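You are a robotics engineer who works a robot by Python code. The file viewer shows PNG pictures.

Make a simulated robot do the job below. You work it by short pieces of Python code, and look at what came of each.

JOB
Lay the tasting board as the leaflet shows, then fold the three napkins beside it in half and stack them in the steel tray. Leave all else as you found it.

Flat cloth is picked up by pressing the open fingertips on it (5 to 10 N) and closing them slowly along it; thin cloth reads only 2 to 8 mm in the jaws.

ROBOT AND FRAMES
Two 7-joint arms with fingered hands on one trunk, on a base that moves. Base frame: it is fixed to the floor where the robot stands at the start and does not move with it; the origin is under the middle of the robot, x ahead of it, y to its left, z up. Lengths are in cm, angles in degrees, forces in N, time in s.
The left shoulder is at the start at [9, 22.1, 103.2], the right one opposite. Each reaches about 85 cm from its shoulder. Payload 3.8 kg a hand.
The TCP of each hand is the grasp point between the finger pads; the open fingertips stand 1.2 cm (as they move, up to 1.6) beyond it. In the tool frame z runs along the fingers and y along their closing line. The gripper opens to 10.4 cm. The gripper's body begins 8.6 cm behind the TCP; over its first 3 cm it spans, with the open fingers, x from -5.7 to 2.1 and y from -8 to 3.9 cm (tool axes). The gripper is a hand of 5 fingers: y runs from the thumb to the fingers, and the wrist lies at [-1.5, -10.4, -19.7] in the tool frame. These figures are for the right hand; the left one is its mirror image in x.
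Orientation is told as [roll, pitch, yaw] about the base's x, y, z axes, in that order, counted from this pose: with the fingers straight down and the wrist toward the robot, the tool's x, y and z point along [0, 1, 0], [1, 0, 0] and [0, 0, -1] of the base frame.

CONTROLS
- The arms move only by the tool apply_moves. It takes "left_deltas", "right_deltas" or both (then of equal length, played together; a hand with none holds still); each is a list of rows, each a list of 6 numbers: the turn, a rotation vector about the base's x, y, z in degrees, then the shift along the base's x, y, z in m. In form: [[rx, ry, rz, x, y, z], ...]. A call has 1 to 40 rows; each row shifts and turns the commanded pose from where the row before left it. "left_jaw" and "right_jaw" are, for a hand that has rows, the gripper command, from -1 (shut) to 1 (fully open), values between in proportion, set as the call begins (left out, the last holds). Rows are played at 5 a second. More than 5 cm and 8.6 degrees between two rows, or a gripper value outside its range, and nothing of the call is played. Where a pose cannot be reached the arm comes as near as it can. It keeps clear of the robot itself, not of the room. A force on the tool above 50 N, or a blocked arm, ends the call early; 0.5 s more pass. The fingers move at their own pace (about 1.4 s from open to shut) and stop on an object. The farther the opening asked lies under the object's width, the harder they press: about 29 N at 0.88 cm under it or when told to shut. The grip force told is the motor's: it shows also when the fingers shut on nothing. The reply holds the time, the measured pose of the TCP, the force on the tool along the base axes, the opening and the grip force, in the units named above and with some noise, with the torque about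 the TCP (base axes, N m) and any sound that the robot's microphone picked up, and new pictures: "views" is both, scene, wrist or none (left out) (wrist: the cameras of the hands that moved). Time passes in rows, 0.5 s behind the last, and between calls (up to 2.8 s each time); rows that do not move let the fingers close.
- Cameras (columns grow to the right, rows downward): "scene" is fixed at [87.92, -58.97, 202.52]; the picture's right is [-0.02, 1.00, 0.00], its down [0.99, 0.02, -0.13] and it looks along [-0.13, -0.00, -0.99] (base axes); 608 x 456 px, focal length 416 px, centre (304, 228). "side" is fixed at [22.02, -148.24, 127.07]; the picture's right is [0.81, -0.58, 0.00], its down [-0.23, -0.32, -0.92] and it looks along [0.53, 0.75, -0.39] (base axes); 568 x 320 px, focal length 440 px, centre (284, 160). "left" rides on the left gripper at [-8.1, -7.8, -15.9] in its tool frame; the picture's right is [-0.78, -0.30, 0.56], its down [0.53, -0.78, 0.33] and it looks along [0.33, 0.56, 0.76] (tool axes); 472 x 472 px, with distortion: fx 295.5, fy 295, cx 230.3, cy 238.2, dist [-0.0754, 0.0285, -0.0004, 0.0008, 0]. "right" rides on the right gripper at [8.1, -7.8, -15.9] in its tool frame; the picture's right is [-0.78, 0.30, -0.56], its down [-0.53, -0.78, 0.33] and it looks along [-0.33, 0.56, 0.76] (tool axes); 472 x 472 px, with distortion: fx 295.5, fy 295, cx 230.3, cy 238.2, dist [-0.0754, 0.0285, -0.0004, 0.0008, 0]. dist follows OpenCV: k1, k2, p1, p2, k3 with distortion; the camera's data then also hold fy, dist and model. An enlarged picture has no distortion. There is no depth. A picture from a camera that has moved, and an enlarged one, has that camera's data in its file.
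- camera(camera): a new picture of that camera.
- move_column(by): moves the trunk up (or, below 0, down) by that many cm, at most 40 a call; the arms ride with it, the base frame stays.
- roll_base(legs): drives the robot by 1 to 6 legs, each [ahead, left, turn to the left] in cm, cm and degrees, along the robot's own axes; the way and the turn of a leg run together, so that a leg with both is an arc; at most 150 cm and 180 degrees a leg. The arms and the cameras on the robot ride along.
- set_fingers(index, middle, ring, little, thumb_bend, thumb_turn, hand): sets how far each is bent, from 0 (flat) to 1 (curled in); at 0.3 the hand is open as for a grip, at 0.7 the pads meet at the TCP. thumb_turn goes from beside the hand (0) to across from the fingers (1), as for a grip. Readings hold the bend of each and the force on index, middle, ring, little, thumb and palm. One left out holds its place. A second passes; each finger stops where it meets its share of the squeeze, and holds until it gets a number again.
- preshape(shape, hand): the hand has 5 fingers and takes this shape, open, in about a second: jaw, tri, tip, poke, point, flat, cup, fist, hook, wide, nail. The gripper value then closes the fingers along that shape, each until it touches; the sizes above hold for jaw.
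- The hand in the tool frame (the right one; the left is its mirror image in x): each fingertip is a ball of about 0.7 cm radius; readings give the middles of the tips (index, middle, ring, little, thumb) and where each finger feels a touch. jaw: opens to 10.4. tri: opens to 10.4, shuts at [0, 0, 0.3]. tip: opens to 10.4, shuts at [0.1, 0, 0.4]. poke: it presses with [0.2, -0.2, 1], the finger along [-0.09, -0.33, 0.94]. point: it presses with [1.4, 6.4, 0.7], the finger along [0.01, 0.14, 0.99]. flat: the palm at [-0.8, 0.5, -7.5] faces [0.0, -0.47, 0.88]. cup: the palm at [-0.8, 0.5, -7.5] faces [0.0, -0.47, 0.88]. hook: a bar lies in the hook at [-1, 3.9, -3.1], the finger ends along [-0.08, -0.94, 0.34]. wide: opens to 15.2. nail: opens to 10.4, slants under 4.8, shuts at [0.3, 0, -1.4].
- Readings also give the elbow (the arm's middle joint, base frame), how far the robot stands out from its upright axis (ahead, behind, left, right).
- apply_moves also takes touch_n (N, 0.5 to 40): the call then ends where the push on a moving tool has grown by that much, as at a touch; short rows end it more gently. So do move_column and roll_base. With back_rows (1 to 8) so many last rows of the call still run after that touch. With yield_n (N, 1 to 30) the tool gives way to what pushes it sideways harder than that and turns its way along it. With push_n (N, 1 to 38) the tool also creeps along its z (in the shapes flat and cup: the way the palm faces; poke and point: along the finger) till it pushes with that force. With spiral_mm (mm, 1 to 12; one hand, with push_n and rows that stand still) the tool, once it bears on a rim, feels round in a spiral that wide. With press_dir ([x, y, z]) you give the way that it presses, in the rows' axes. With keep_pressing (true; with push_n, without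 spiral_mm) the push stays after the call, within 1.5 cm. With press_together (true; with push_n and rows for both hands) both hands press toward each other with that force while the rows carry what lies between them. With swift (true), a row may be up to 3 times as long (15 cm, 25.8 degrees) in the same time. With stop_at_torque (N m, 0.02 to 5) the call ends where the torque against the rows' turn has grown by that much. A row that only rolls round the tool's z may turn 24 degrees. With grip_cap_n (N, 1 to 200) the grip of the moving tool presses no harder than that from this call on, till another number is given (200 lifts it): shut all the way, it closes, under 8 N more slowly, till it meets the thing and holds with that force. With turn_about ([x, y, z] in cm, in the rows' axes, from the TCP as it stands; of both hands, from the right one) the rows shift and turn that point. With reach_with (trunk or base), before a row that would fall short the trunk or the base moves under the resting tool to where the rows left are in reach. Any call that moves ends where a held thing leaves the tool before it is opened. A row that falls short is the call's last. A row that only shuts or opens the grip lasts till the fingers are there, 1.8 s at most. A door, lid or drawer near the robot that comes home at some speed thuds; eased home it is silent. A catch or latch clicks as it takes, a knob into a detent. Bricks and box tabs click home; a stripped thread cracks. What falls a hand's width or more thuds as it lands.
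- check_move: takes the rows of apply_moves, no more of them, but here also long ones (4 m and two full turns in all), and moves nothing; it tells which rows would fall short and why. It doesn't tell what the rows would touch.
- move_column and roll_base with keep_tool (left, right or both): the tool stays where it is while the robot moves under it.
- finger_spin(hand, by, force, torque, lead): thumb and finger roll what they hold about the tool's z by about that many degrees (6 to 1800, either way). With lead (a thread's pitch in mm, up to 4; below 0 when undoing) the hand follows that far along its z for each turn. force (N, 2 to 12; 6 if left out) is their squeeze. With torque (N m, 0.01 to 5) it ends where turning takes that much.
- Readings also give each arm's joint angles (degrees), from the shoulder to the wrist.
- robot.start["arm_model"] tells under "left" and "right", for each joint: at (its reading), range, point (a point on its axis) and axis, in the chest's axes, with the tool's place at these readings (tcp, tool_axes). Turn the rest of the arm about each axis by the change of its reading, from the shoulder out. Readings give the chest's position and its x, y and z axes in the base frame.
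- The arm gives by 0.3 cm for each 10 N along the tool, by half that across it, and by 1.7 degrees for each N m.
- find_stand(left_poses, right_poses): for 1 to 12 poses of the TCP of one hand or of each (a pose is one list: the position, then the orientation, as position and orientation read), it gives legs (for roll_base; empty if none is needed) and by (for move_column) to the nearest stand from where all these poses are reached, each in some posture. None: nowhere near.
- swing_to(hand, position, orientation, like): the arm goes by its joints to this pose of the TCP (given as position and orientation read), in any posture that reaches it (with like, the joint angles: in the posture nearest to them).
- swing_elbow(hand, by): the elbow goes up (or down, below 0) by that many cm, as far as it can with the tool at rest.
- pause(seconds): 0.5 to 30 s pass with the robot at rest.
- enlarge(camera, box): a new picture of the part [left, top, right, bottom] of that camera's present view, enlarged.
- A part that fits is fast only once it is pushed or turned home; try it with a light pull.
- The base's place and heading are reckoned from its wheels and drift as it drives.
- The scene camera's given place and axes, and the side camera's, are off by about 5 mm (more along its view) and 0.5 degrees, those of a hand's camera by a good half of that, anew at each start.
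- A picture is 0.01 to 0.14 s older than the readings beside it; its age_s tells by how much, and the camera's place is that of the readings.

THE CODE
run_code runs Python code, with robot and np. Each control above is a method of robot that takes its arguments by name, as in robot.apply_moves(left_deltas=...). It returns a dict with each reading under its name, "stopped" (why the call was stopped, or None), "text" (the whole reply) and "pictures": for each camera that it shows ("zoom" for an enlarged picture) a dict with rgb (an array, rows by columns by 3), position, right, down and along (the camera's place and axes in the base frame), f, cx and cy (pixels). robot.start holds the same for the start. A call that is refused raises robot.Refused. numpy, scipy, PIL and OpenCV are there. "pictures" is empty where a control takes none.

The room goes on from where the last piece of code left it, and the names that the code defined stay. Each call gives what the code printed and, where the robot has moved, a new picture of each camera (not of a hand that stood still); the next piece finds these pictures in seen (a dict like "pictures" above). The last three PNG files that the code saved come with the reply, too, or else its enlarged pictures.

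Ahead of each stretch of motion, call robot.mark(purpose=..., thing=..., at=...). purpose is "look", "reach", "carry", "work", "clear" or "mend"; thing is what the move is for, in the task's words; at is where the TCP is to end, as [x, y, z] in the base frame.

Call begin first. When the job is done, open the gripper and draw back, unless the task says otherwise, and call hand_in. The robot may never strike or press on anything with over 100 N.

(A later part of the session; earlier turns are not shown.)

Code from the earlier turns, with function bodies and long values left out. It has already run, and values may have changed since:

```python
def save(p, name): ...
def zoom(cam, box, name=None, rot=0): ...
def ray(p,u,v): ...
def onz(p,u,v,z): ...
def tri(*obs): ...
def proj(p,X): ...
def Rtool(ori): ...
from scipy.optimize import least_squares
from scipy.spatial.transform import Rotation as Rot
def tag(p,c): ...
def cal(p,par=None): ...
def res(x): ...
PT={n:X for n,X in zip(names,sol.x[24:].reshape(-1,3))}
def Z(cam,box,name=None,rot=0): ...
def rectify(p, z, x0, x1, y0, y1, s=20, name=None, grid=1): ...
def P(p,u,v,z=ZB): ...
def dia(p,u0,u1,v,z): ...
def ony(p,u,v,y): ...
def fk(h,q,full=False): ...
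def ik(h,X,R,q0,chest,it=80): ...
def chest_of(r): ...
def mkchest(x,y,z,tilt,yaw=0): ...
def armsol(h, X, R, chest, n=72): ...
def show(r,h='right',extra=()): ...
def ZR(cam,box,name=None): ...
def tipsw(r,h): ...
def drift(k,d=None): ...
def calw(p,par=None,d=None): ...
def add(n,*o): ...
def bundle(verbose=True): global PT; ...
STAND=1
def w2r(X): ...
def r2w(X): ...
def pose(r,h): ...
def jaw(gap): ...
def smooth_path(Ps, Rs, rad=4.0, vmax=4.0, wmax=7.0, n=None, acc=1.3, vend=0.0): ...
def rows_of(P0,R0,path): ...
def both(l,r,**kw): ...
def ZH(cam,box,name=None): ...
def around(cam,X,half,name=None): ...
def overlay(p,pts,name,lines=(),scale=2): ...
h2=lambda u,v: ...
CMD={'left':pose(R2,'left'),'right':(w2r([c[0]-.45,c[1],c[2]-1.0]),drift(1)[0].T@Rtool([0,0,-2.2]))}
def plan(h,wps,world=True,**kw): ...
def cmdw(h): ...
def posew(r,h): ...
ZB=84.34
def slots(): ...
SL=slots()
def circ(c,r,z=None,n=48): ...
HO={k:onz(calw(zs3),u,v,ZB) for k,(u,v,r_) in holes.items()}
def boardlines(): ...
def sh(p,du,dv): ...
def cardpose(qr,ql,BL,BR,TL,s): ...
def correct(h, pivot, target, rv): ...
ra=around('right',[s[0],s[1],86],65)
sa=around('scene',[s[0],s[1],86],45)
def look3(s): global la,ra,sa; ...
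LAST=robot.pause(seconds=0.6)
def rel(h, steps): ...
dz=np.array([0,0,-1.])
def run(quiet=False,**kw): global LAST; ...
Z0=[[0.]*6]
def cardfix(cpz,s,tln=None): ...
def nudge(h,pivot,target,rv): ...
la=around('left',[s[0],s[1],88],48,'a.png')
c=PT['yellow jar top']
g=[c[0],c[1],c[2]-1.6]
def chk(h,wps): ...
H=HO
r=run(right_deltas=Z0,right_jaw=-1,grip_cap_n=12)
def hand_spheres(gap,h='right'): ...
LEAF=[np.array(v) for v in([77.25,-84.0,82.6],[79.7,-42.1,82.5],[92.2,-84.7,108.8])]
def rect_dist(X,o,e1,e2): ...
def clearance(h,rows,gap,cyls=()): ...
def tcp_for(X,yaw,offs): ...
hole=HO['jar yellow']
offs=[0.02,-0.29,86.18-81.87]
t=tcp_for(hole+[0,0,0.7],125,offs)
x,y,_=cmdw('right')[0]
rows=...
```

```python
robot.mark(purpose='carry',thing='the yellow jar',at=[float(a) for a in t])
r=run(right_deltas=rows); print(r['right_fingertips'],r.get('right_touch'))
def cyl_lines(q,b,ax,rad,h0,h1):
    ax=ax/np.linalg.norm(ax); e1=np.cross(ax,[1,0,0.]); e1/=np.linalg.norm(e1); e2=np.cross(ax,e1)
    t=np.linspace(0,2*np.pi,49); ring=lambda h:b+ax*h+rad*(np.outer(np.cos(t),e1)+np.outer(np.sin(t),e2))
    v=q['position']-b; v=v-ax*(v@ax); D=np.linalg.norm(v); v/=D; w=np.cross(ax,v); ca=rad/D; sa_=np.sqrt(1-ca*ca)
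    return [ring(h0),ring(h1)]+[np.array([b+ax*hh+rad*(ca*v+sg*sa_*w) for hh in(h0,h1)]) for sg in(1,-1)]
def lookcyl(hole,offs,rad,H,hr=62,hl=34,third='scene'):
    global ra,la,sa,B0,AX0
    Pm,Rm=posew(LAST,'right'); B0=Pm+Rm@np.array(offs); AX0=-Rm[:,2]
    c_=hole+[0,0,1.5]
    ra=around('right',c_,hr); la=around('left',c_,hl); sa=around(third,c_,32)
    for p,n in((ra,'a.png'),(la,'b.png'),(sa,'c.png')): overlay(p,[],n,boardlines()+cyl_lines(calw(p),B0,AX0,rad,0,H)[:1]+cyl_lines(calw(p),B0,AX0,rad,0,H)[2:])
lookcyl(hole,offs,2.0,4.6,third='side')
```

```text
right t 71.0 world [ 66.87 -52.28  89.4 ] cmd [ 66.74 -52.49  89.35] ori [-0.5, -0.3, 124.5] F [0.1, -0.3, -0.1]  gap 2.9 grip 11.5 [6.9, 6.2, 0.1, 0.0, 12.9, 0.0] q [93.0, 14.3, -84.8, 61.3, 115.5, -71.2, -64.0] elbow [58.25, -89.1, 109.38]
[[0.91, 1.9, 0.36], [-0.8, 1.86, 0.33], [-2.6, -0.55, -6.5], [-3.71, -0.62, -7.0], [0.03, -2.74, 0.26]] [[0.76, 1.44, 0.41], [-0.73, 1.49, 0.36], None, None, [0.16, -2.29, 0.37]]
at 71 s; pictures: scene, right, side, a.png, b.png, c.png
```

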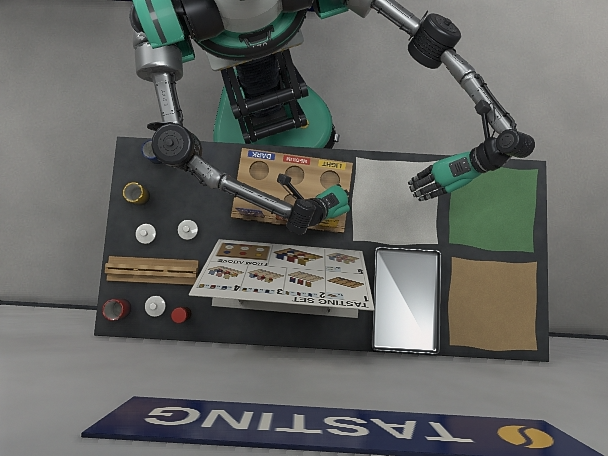

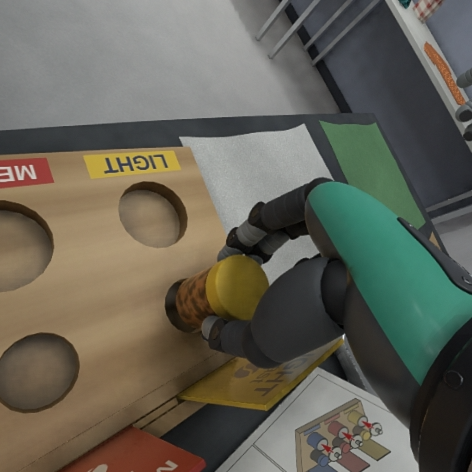

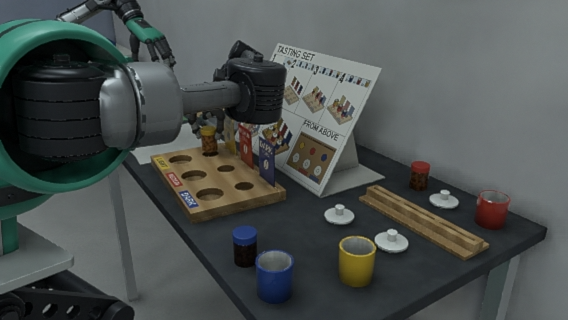

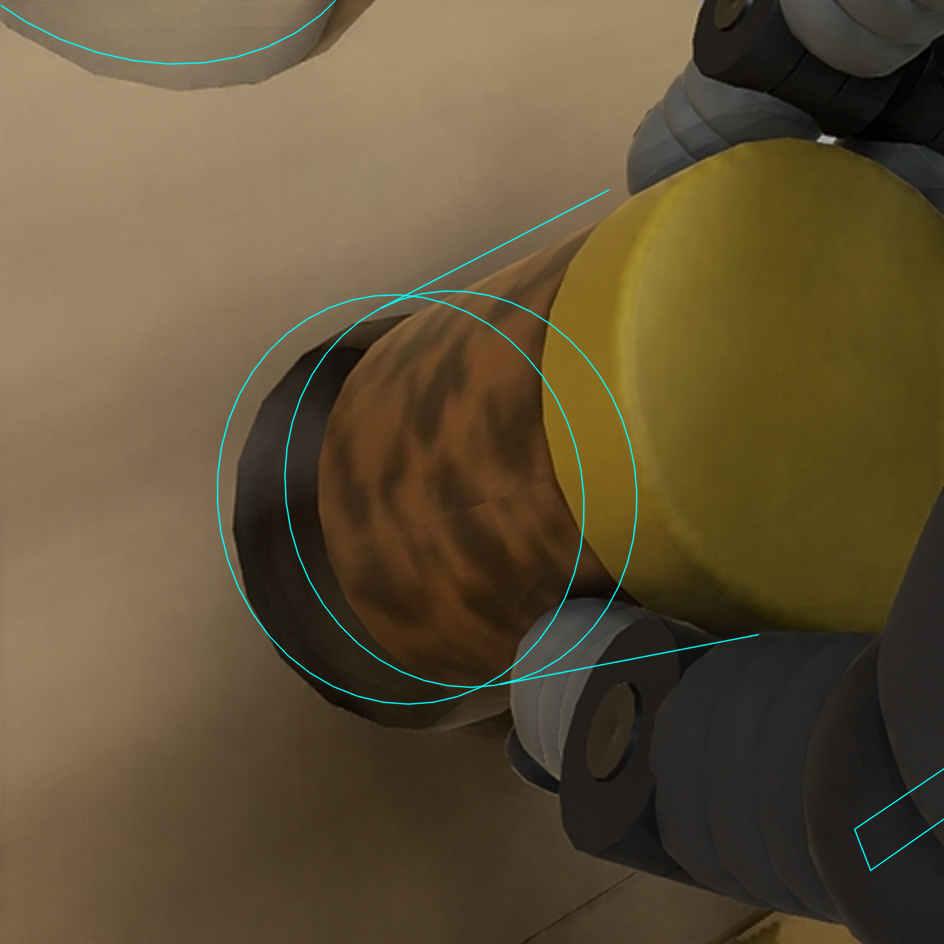

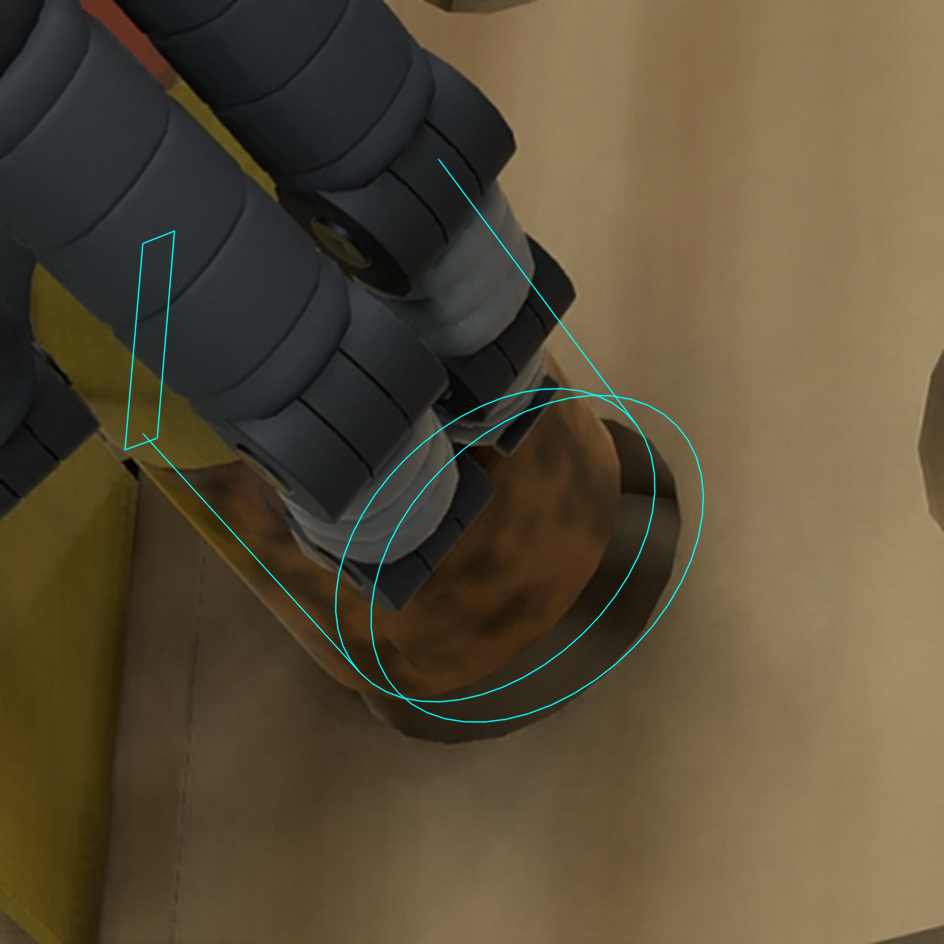

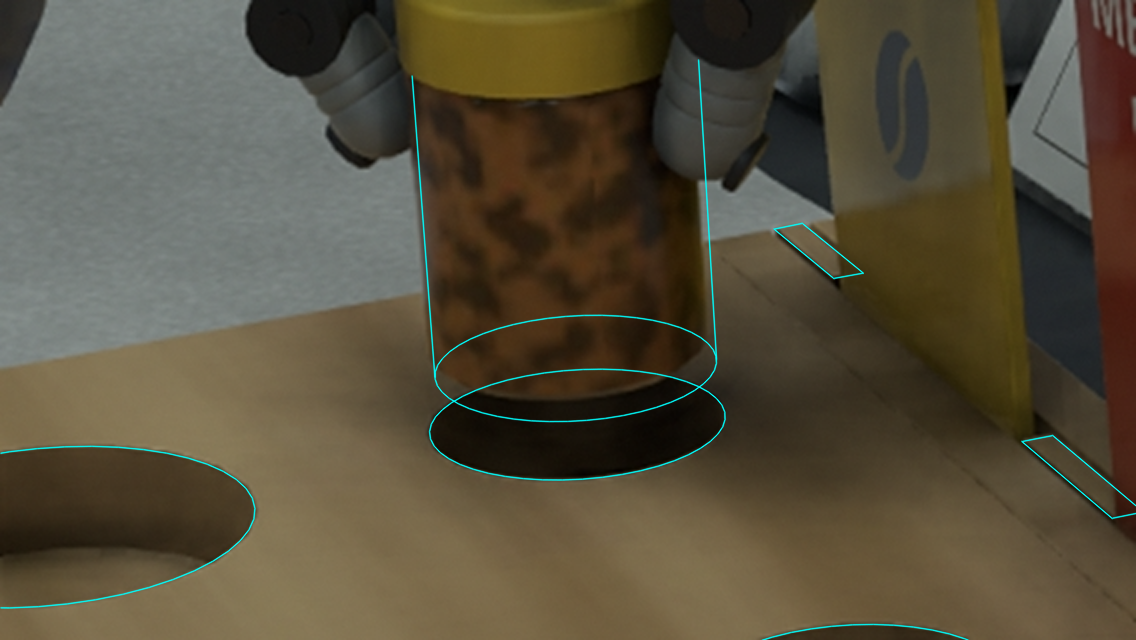

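```python
def fitaxis(obs,rad,hole,b0,ax0,freer=False):
    rays=[ray(q,*h2(u,v)) for q,pts in obs for u,v in pts]
    z0=ZB+0.5
    def res(x):
        b=np.array([x[0],x[1],z0]); ax=np.array([x[2],x[3],1.]); ax/=np.linalg.norm(ax); out=[]
        for o,d in rays:
            n=np.cross(d,ax); n/=np.linalg.norm(n); out.append((abs((b-o)@n)-x[4])/0.03)
        return out+[(x[2]-ax0[0])/0.03,(x[3]-ax0[1])/0.03,(x[4]-rad)/0.03]
    so=least_squares(res,[b0[0],b0[1],ax0[0],ax0[1],rad],loss='soft_l1'); x=so.x
    print('offset',x[:2]-hole[:2],'lean deg',np.degrees(x[2:4]),'r',round(x[4],3),'res',np.round(np.array(res(x))*0.03,2))
    return x[:2]-hole[:2],x[2:4]
off,lean=fitaxis([(sh(ra,16,24),[(430,303),(580,231)]),(sh(la,-23,20),[(205,545),(310,655),(552,355),(596,412)]),(sh(sa,0,0),[(412,160),(427,355),(700,190),(710,340)])],2.0,hole,B0,AX0)
print(B0-hole,np.degrees(AX0[:2]))
```

```text
offset [0.06 0.28] lean deg [0.28 0.38] r 2.0 res [ 0.02 -0.01  0.   -0.01 -0.   -0.    0.01 -0.   -0.    0.01  0.01  0.02  0.  ]
[0.15 0.26 0.75] [-0.24 -0.53]
at 71 s; pictures: none, as the robot has not moved
```

```python
def setdown(off,depth,touch=4):
    d=np.array([-off[0],-off[1],0]); n=int(np.ceil((depth-0.3)/0.4))
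    steps=[d*.7+dz*.1,d*.3+dz*.2]+[dz*(depth-0.3)/n]*n+[dz*.2,dz*.15,dz*.15]
    return run(right_deltas=rel('right',steps),touch_n=touch)
z0=posew(LAST,'right')[0][2]
r=setdown(off,2.3); print('sank',z0-posew(LAST,'right')[0][2])
a=around('side',hole+[0,0,2],40,'a.png')
```

```text
right t 72.8 world [ 66.7  -52.69  88.44] cmd [ 66.67 -52.78  88.44] ori [-0.5, -0.3, 124.5] F [-1.2, 0.7, -0.8]  gap 2.9 grip 11.8 [6.6, 6.9, 0.0, 0.0, 12.8, 0.0] q [91.6, 15.2, -84.7, 62.5, 114.7, -70.4, -64.3] elbow [58.52, -89.64, 108.96]
STOP stopped in row 6 (right hand): the force on the tool changed by as much as was asked; the commanded pose now lies on the row's line, as far along as the tool got
sank 0.960000000000008
at 73 s; pictures: scene, right, side, a.png
```

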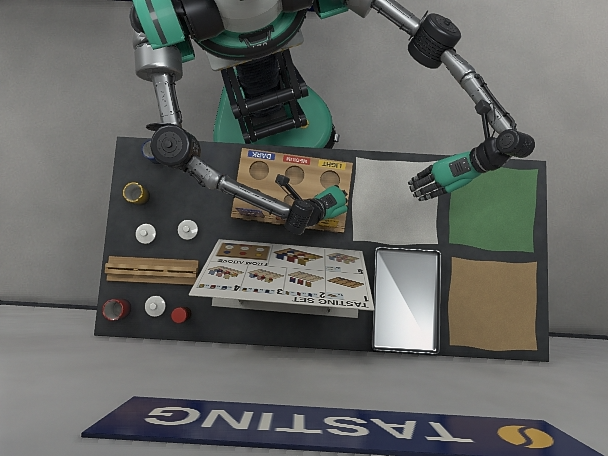

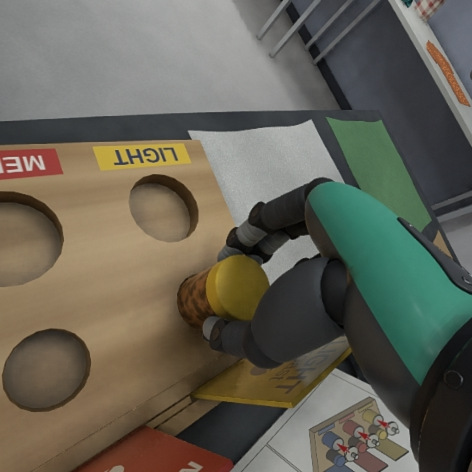

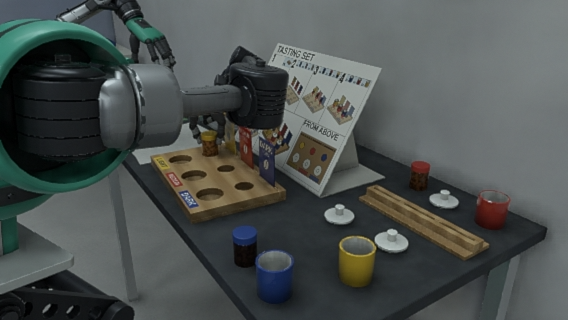

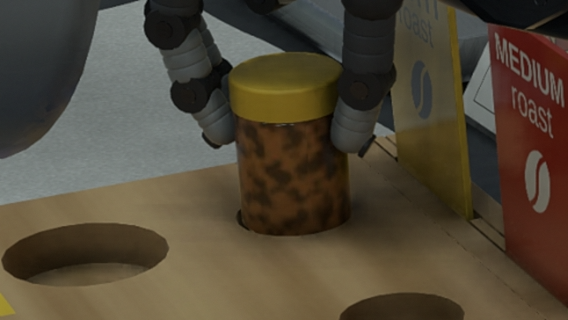

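```python
lookcyl(hole,offs,2.0,4.6,third='side'); print(B0-hole)
```

```text
[-0.02 -0.15 -0.21]
at 73 s; pictures: a.png, b.png, c.png
```

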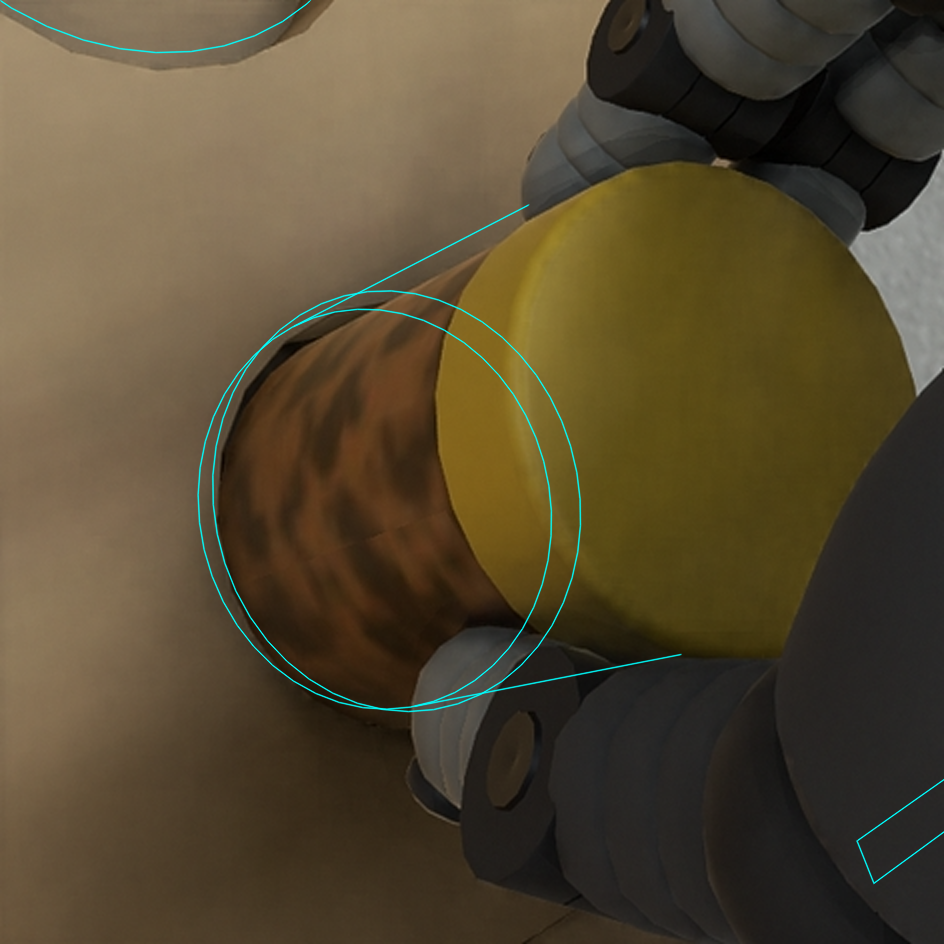

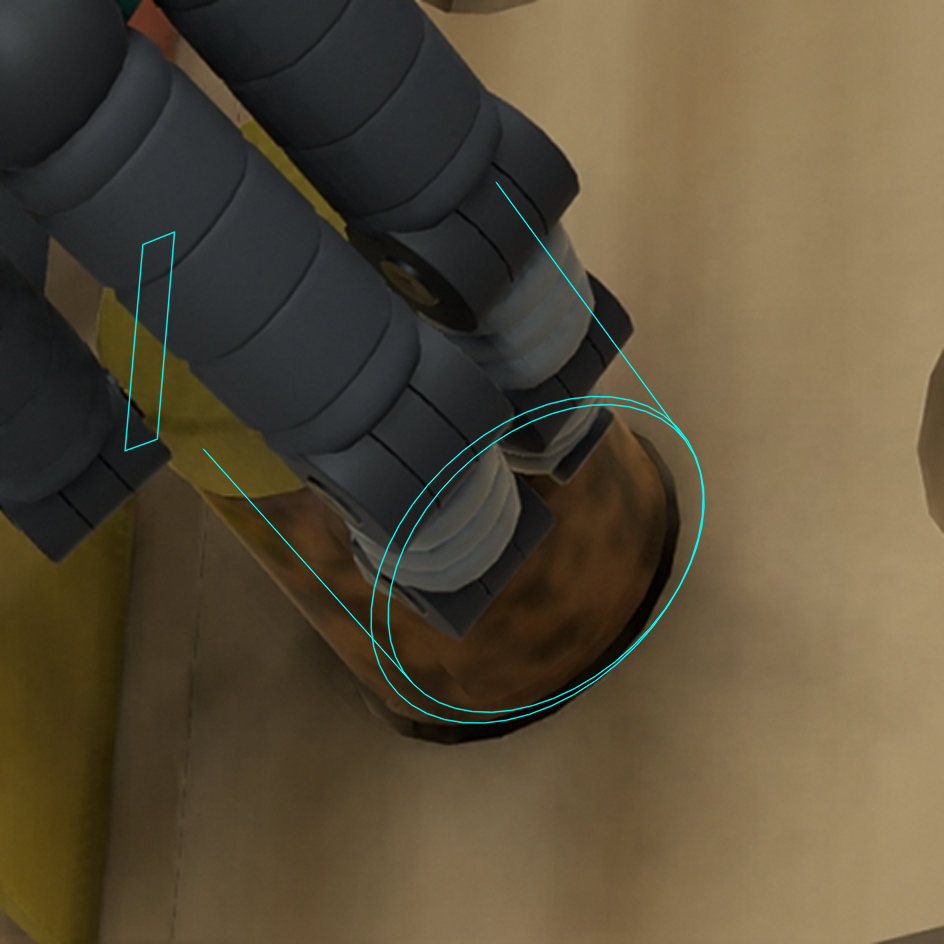

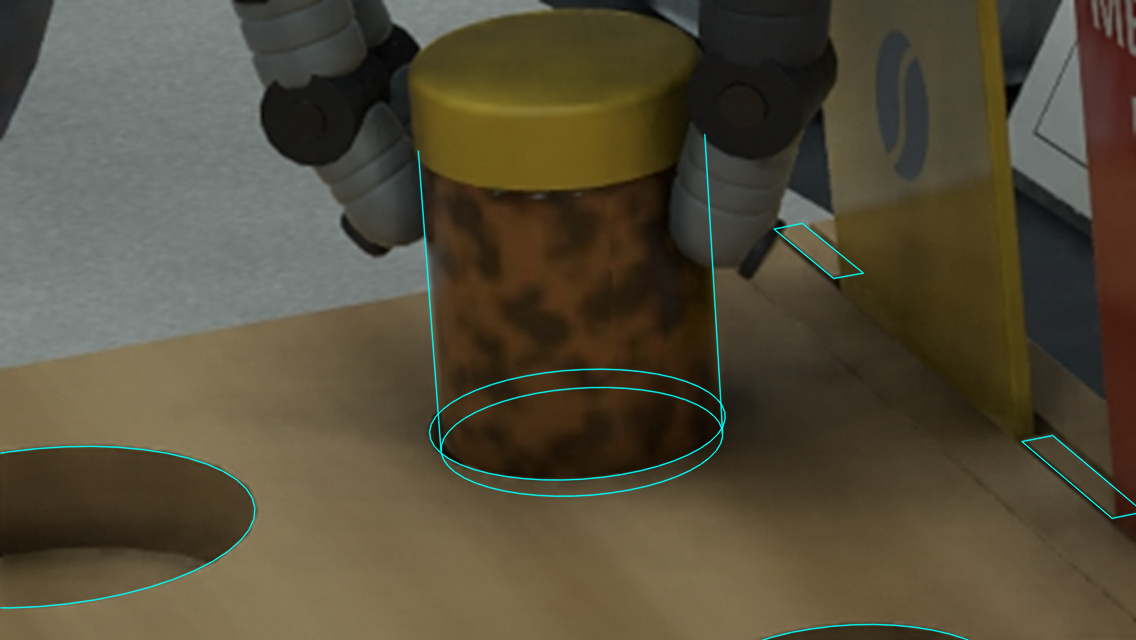

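```python
z0=posew(LAST,'right')[0][2]
r=run(right_deltas=rel('right',[[-.08,.11,0],dz*.2,dz*.3,dz*.3,dz*.3,dz*.25,dz*.15,dz*.15,dz*.15]),touch_n=5); print('sank',z0-posew(LAST,'right')[0][2])
a=around('side',hole+[0,0,2],40,'a.png')
```

```text
right t 75.2 world [ 66.67 -52.68  86.84] cmd [ 66.59 -52.67  86.84] ori [-0.5, -0.3, 124.5] F [0.8, -0.6, 1.5]  gap 2.91 grip 11.8 [7.1, 6.6, 0.0, 0.1, 13.1, 0.0] q [90.1, 14.7, -84.7, 61.8, 113.7, -69.6, -65.1] elbow [58.25, -89.61, 108.03]
STOP stopped in row 9 (right hand): the force on the tool changed by as much as was asked; the commanded pose now lies on the row's line, as far along as the tool got
sank 1.5999999999999943
at 75 s; pictures: scene, right, side, a.png
```

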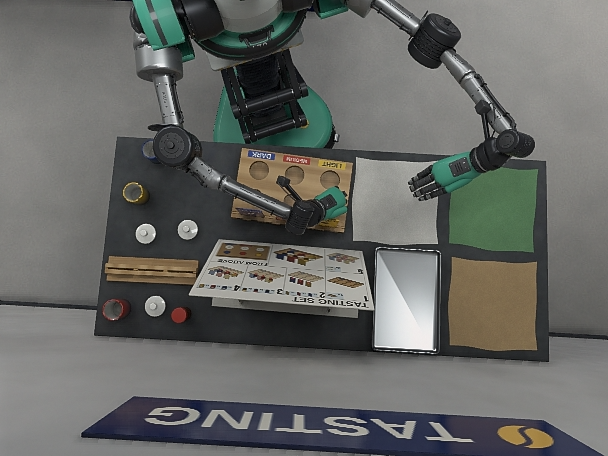

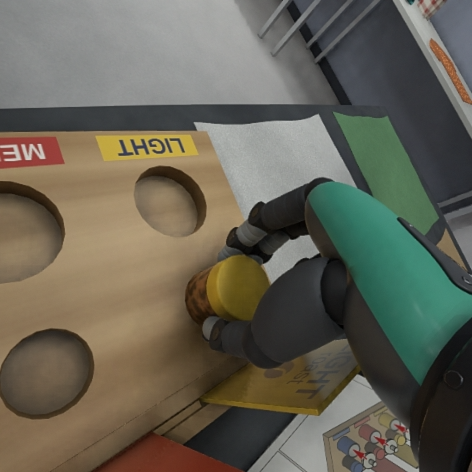

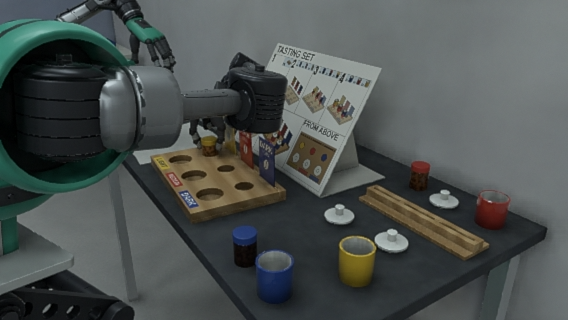

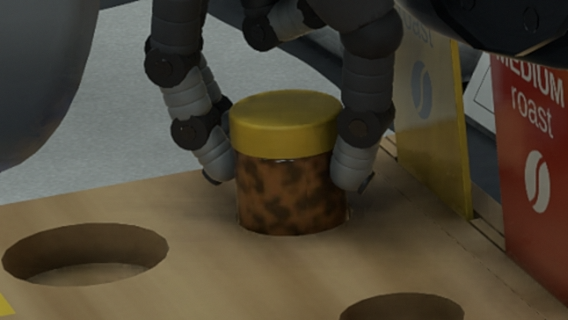

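```python
OBJ={k:(PT[k+' top'].copy(),2.07 if 'jar' in k else 2.8,PT[k+' top'][2]) for k in['blue jar','red jar','blue cup','red cup','yellow cup']}
OBJ['yellow jar']=(HO['jar yellow'],2.07,88.35)
for k in 'ABC': OBJ['lid'+k]=(PT['lid%s knob'%k].copy(),2.9,84.85)
def others(*ex): return {k:v for k,v in OBJ.items() if k not in ex}
def safe(rows,gap,ex=(),lim=0.7,h='right'):
    cl=clearance(h,rows,gap,others(*ex)); ck=robot.check_move(**{h+'_deltas':rows})['text'].split('\n')[0]
    print(len(rows),cl,ck); assert all(v[0]>=lim for v in cl.values()) and ck.startswith('every'); return rows
def centre_in_tool(r,h='right'):
    T=np.array(r[h+'_fingertips'])[[0,1,4]][:,:2]
    A=2*(T[1:]-T[0]); b=(T[1:]**2).sum(1)-(T[0]**2).sum(); c=np.linalg.solve(A,b)
    return np.array([0.5*c[0]+0.5*T[:,0]@[.25,.25,.5],c[1]]),np.linalg.norm(T[0]-c)
x,y,_=cmdw('right')[0]
c=PT['blue jar top']; g=[c[0],c[1],c[2]-1.6]
rows=safe(plan('right',[[x,y,91.2],[60,-58,93],[54,-85,93],[g[0],g[1],91.5,120],g],rad=[1.2,4,5,2],acc=0.9),6.2,['yellow jar','blue jar'])
robot.mark(purpose='clear',thing='the yellow jar',at=[x,y,91])
r=run(right_deltas=Z0,right_jaw=jaw(6.0))
robot.mark(purpose='reach',thing='the blue jar',at=g)
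r=run(right_deltas=rows); assert not r['stopped']
r=run(right_deltas=Z0,right_jaw=-1,grip_cap_n=12); print(r['right_fingertips'],centre_in_tool(r)); assert 2.5<r['right_finger_gap']<4.2
hole=HO['jar blue']; offs=[*centre_in_tool(r)[0],posew(r,'right')[0][2]-81.87]
t=tcp_for(hole+[0,0,0.6],125,offs); print(t)
x,y,_=cmdw('right')[0]
rows=safe(plan('right',[[x,y,90.8],[58,-78,91,125],[t[0],t[1],90.6],list(t)],rad=[1.5,4,0.6],acc=0.8),3.5,['blue jar'])
robot.mark(purpose='carry',thing='the blue jar',at=[float(a) for a in t])
r=run(right_deltas=rows); offs=[*centre_in_tool(r)[0],offs[2]]
lookcyl(hole,offs,2.0,4.6,third='side'); print(B0-hole,offs)
```

```text
18 {'card red': (3.6, 0, 18), 'card yellow': (1.8, 0, 13), 'blue cup': (2.4, 17, 16)} every row is in reach
right t 76.9 world [ 66.68 -52.68  86.79] cmd [ 66.59 -52.67  86.84] ori [-0.5, -0.3, 124.5] F [0.2, -0.3, -0.4] [-0.03, 0.17, 0.31] gap 5.96 grip 0.1 [0.0, 0.1, 0.0, 0.0, 0.1, 0.1] q [90.1, 14.7, -84.7, 61.7, 113.8, -69.6, -65.1] elbow [58.25, -89.61, 108.03]
right t 80.9 world [ 52.5  -94.09  86.06] cmd [ 52.54 -94.13  86.04] ori [-0.1, -0.1, 119.6] F [-0.7, 0.1, -0.3]  gap 5.96 grip 0.1 [0.0, 0.1, 0.1, 0.1, 0.1, 0.1] q [84.3, 105.3, -90.1, 131.5, 121.3, -68.8, -84.8] elbow [34.7, -123.78, 113.62]
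right t 82.6 world [ 52.59 -94.19  86.12] cmd [ 52.54 -94.13  86.04] ori [-0.2, -0.1, 119.6] F [-0.4, 0.5, 0.8] [-0.06, -0.13, 0.16] gap 3.36 grip 8.9 [3.2, 3.4, 0.1, 0.0, 7.3, 0.1] q [84.4, 105.4, -90.0, 131.6, 121.3, -68.8, -84.8] elbow [34.7, -123.78, 113.62]
[[0.92, 2.21, 0.38], [-0.88, 2.33, 0.4], [-2.49, -0.7, -5.66], [-3.69, -0.79, -6.28], [-0.03, -2.6, 0.33]] (array([-0.07, -0.08]), np.float64(2.5221406381472535))
[ 64.33 -73.62  89.19]
13 {'card blue': (1.9, 12, 12), 'card red': (3.5, 12, 11), 'blue cup': (3.2, 0, 16)} every row is in reach
right t 85.8 world [ 64.37 -73.81  89.  ] cmd [ 64.33 -73.62  89.19] ori [-0.4, -0.1, 124.2] F [0.5, -0.6, 0.1]  gap 3.22 grip 11.8 [5.0, 6.1, 0.1, 0.0, 11.3, 0.0] q [88.3, 56.3, -82.4, 101.6, 116.7, -71.7, -65.5] elbow [54.75, -109.89, 109.24]
[ 0.02 -0.2   0.41] [np.float64(-0.026287446257685722), np.float64(-0.08064733484351153), np.float64(4.25)]
at 86 s; pictures: scene, right, side, a.png, b.png, c.png
```

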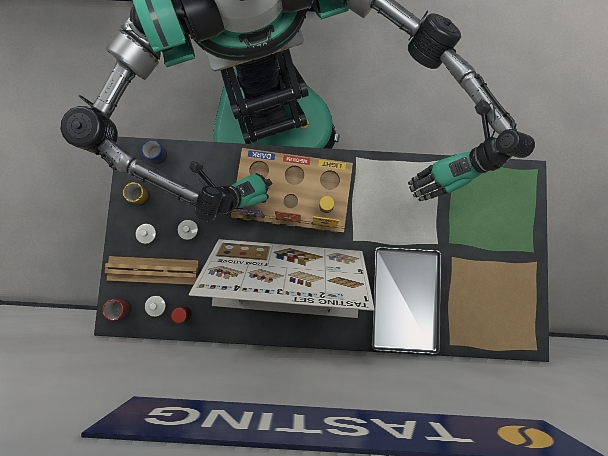

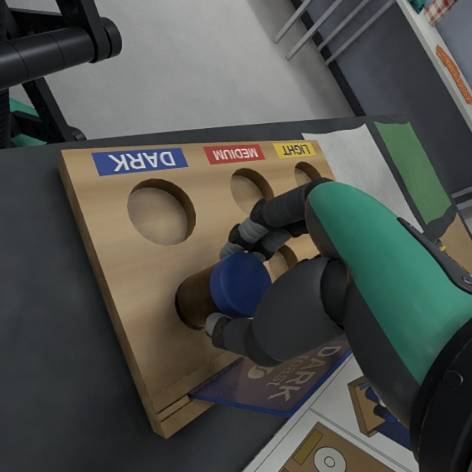

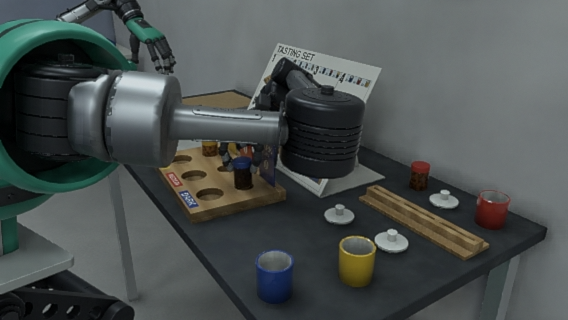

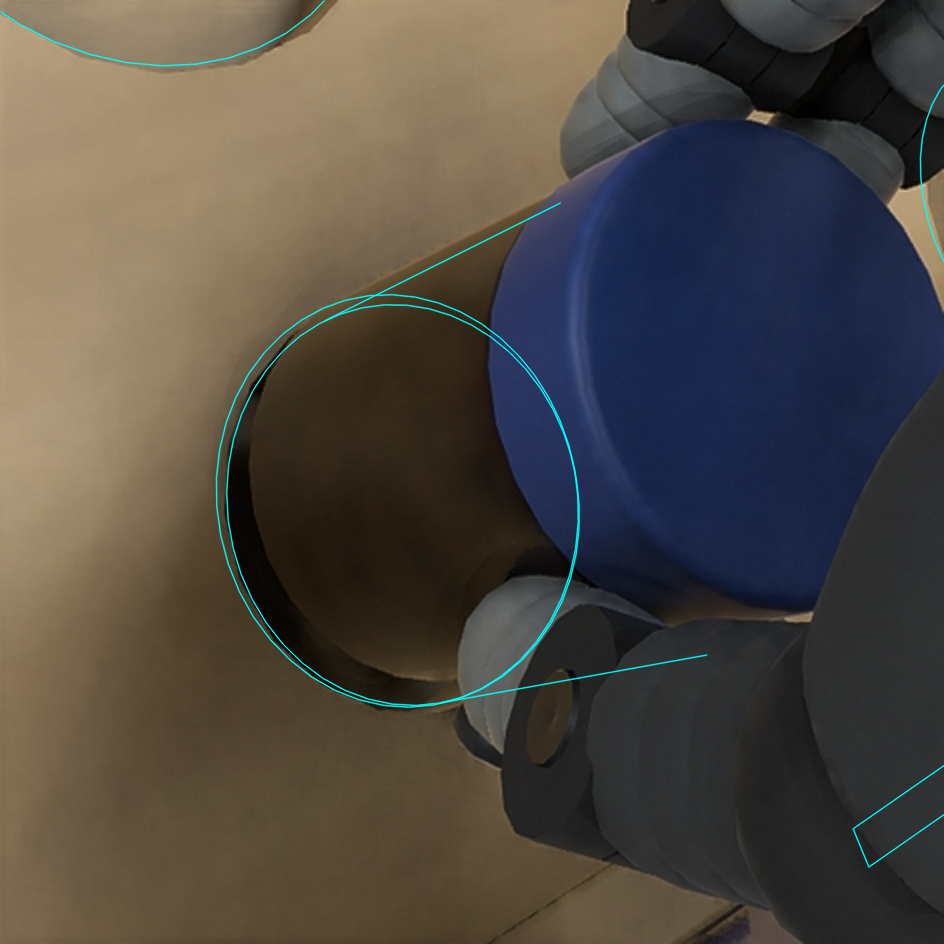

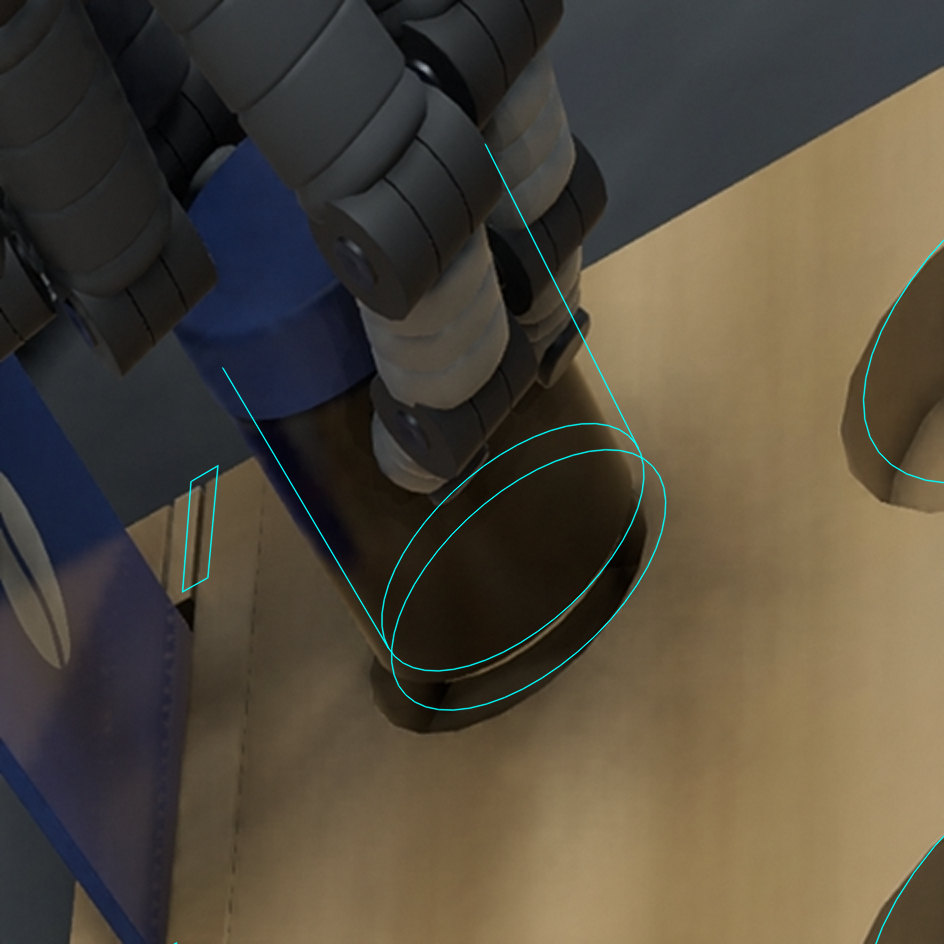

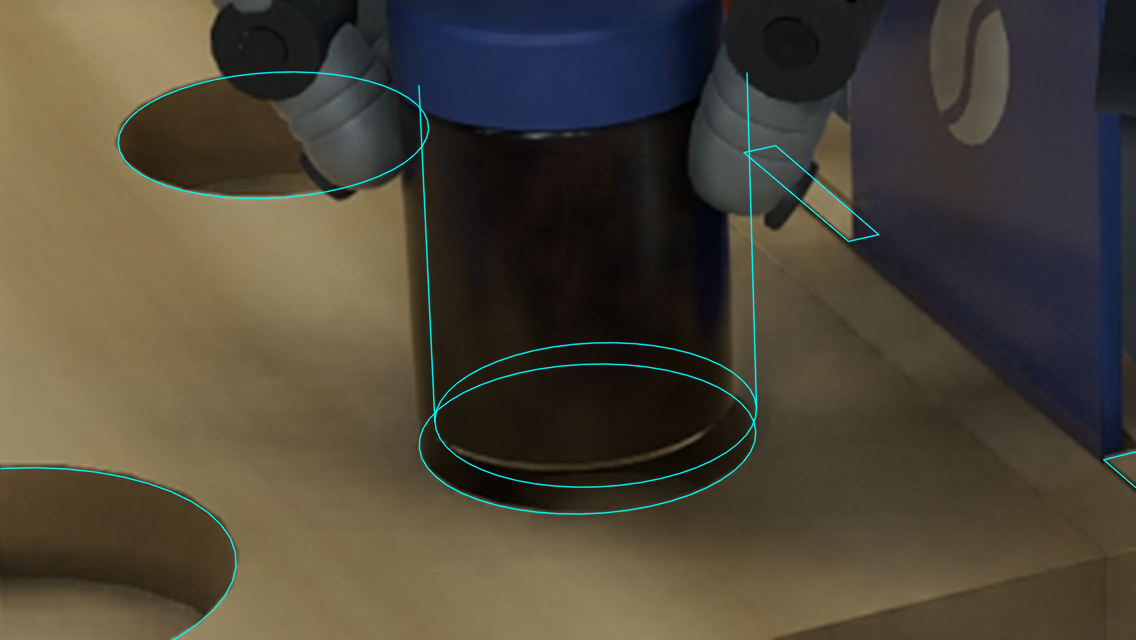

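```python
off,lean=fitaxis([(sh(ra,8,7),[(380,280),(530,208)]),(sh(la,-20,22),[(250,447),(365,642),(578,372),(622,455)]),(sh(sa,0,0),[(405,190),(417,410),(727,225),(735,390)])],2.0,hole,B0,AX0)
assert np.linalg.norm(off)<0.4
z0=posew(LAST,'right')[0][2]
r=setdown(off,2.1,5); print('sank',z0-posew(LAST,'right')[0][2])
a=around('side',hole+[0,0,2],40,'a.png')
```

```text
offset [-0.17 -0.02] lean deg [-0.28  0.32] r 1.978 res [ 0.04 -0.   -0.    0.   -0.02  0.   -0.01 -0.01 -0.02  0.01 -0.    0.01 -0.02]
right t 88.7 world [ 64.49 -73.59  86.91] cmd [ 64.5  -73.6   86.91] ori [-0.5, 0.0, 124.6] F [-0.3, -0.6, 2.3]  gap 3.25 grip 12.0 [5.3, 6.5, 0.1, 0.0, 11.8, 0.1] q [86.0, 55.4, -82.7, 100.0, 115.6, -70.5, -67.6] elbow [54.58, -109.66, 108.39]
STOP stopped in row 10 (right hand): the force on the tool changed by as much as was asked; the commanded pose now lies on the row's line, as far along as the tool got
sank 2.0900000000000034
at 89 s; pictures: scene, right, side, a.png
```

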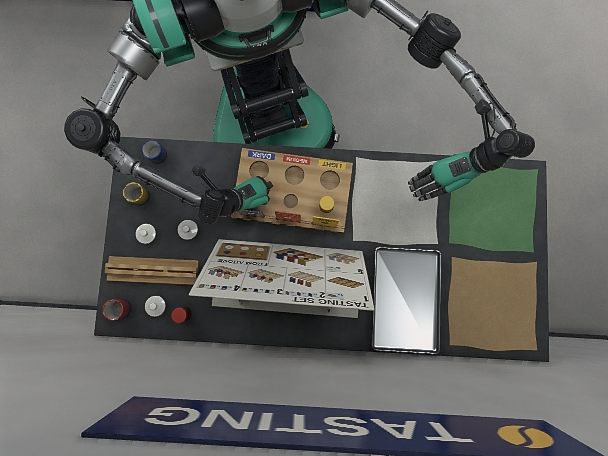

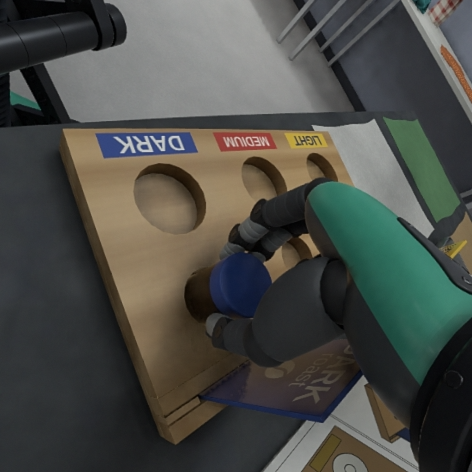

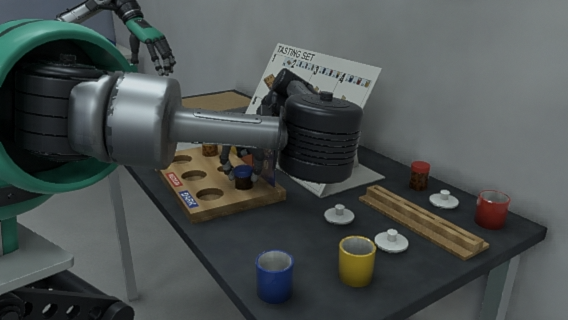

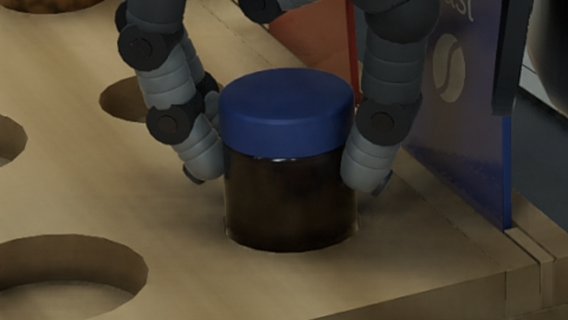

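```python
OBJ['blue jar']=(HO['jar blue'],2.07,88.4)
x,y,_=cmdw('right')[0]
c=PT['red jar top']; g=[c[0],c[1],c[2]-1.6]
rows=safe(plan('right',[[x,y,91.2],[62,-82,92.5,115],[78,-100,92.5,65],[g[0],g[1]-1,91.8,32],[g[0],g[1],89.5,32],g],rad=[1.2,4,6,1.5,1],acc=0.9),6.4,['red jar','blue jar'])
robot.mark(purpose='clear',thing='the blue jar',at=[x,y,91])
r=run(right_deltas=Z0,right_jaw=jaw(6.0))
robot.mark(purpose='reach',thing='the red jar',at=g)
r=run(right_deltas=rows,right_jaw=jaw(6.4)); assert not r['stopped']
assert np.linalg.norm(posew(r,'right')[0]-g)<0.5
r=run(right_deltas=Z0,right_jaw=-1,grip_cap_n=12); print(r['right_fingertips'],centre_in_tool(r)); assert 2.5<r['right_finger_gap']<4.2
hole=HO['jar red']; offs=[*centre_in_tool(r)[0],posew(r,'right')[0][2]-81.87]
t=tcp_for(hole+[0,0,0.6],125,offs); print(t)
x,y,_=cmdw('right')[0]
rows=safe(plan('right',[[x,y,91.5],[80,-99,92,55],[58,-86,92,100],[55.5,-66,91,125],[t[0],t[1],90.6],list(t)],rad=[1.5,6,6,4,0.6],acc=0.8),3.5,['red jar'])
robot.mark(purpose='carry',thing='the red jar',at=[float(a) for a in t])
r=run(right_deltas=rows); offs=[*centre_in_tool(r)[0],offs[2]]
lookcyl(hole,offs,2.0,4.6,third='side'); print(B0-hole,offs)
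```

```text
22 {'card blue': (1.4, 0, 17), 'card red': (3.2, 0, 14), 'leaflet': (2.6, 21, 20), 'lidC': (2.8, 21, 15)} every row is in reach
right t 90.3 world [ 64.45 -73.44  86.79] cmd [ 64.5  -73.6   86.91] ori [-0.3, 0.0, 124.5] F [0.2, -0.3, -0.4] [0.05, 0.04, 0.85] gap 6.07 grip 0.0 [0.0, 0.0, 0.1, 0.0, 0.0, 0.1] q [86.0, 55.3, -82.8, 100.0, 115.5, -70.5, -67.5] elbow [54.24, -109.51, 108.49]
right t 95.3 world [ 98.63 -92.55  85.83] cmd [ 98.7  -92.8   86.06] ori [-0.1, -0.3, 31.4] F [-0.1, -0.1, -0.1]  gap 6.41 grip 0.1 [0.1, 0.1, 0.0, 0.0, 0.1, 0.0] q [89.0, 41.1, -79.7, 32.7, 98.8, -50.8, -27.2] elbow [57.38, -102.89, 108.86]
right t 97.0 world [ 98.64 -92.54  85.85] cmd [ 98.7  -92.8   86.06] ori [-0.1, -0.4, 31.4] F [1.0, -0.1, 0.0] [0.16, -0.04, 0.03] gap 3.41 grip 5.9 [1.9, 1.2, 0.0, 0.1, 3.2, 0.0] q [89.1, 41.1, -79.7, 32.7, 98.8, -50.8, -27.1] elbow [57.38, -102.89, 108.86]
[[0.93, 1.97, 0.33], [-0.79, 2.38, 0.34], [-2.52, -0.65, -5.49], [-3.57, -0.8, -6.16], [0.02, -2.71, 0.3]] (array([-0.22, -0.18]), np.float64(2.5792934409423274))
[ 65.38 -63.17  88.92]
26 {'card red': (2.0, 24, 12), 'card yellow': (3.6, 24, 11), 'leaflet': (2.6, 0, 20), 'lidC': (3.5, 0, 15)} every row is in reach
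right t 102.7 world [ 65.48 -63.26  89.05] cmd [ 65.38 -63.17  88.92] ori [-0.2, -0.1, 124.5] F [0.2, -0.4, 0.3]  gap 3.19 grip 12.1 [3.7, 7.9, 0.0, 0.0, 10.4, 0.0] q [89.1, 36.9, -81.8, 87.0, 113.2, -71.1, -60.7] elbow [58.15, -100.51, 108.38]
[0.13 0.04 0.73] [np.float64(-0.3027373121489654), np.float64(-0.10647472549714125), np.float64(3.9799999999999898)]
at 103 s; pictures: scene, right, side, a.png, b.png, c.png
```

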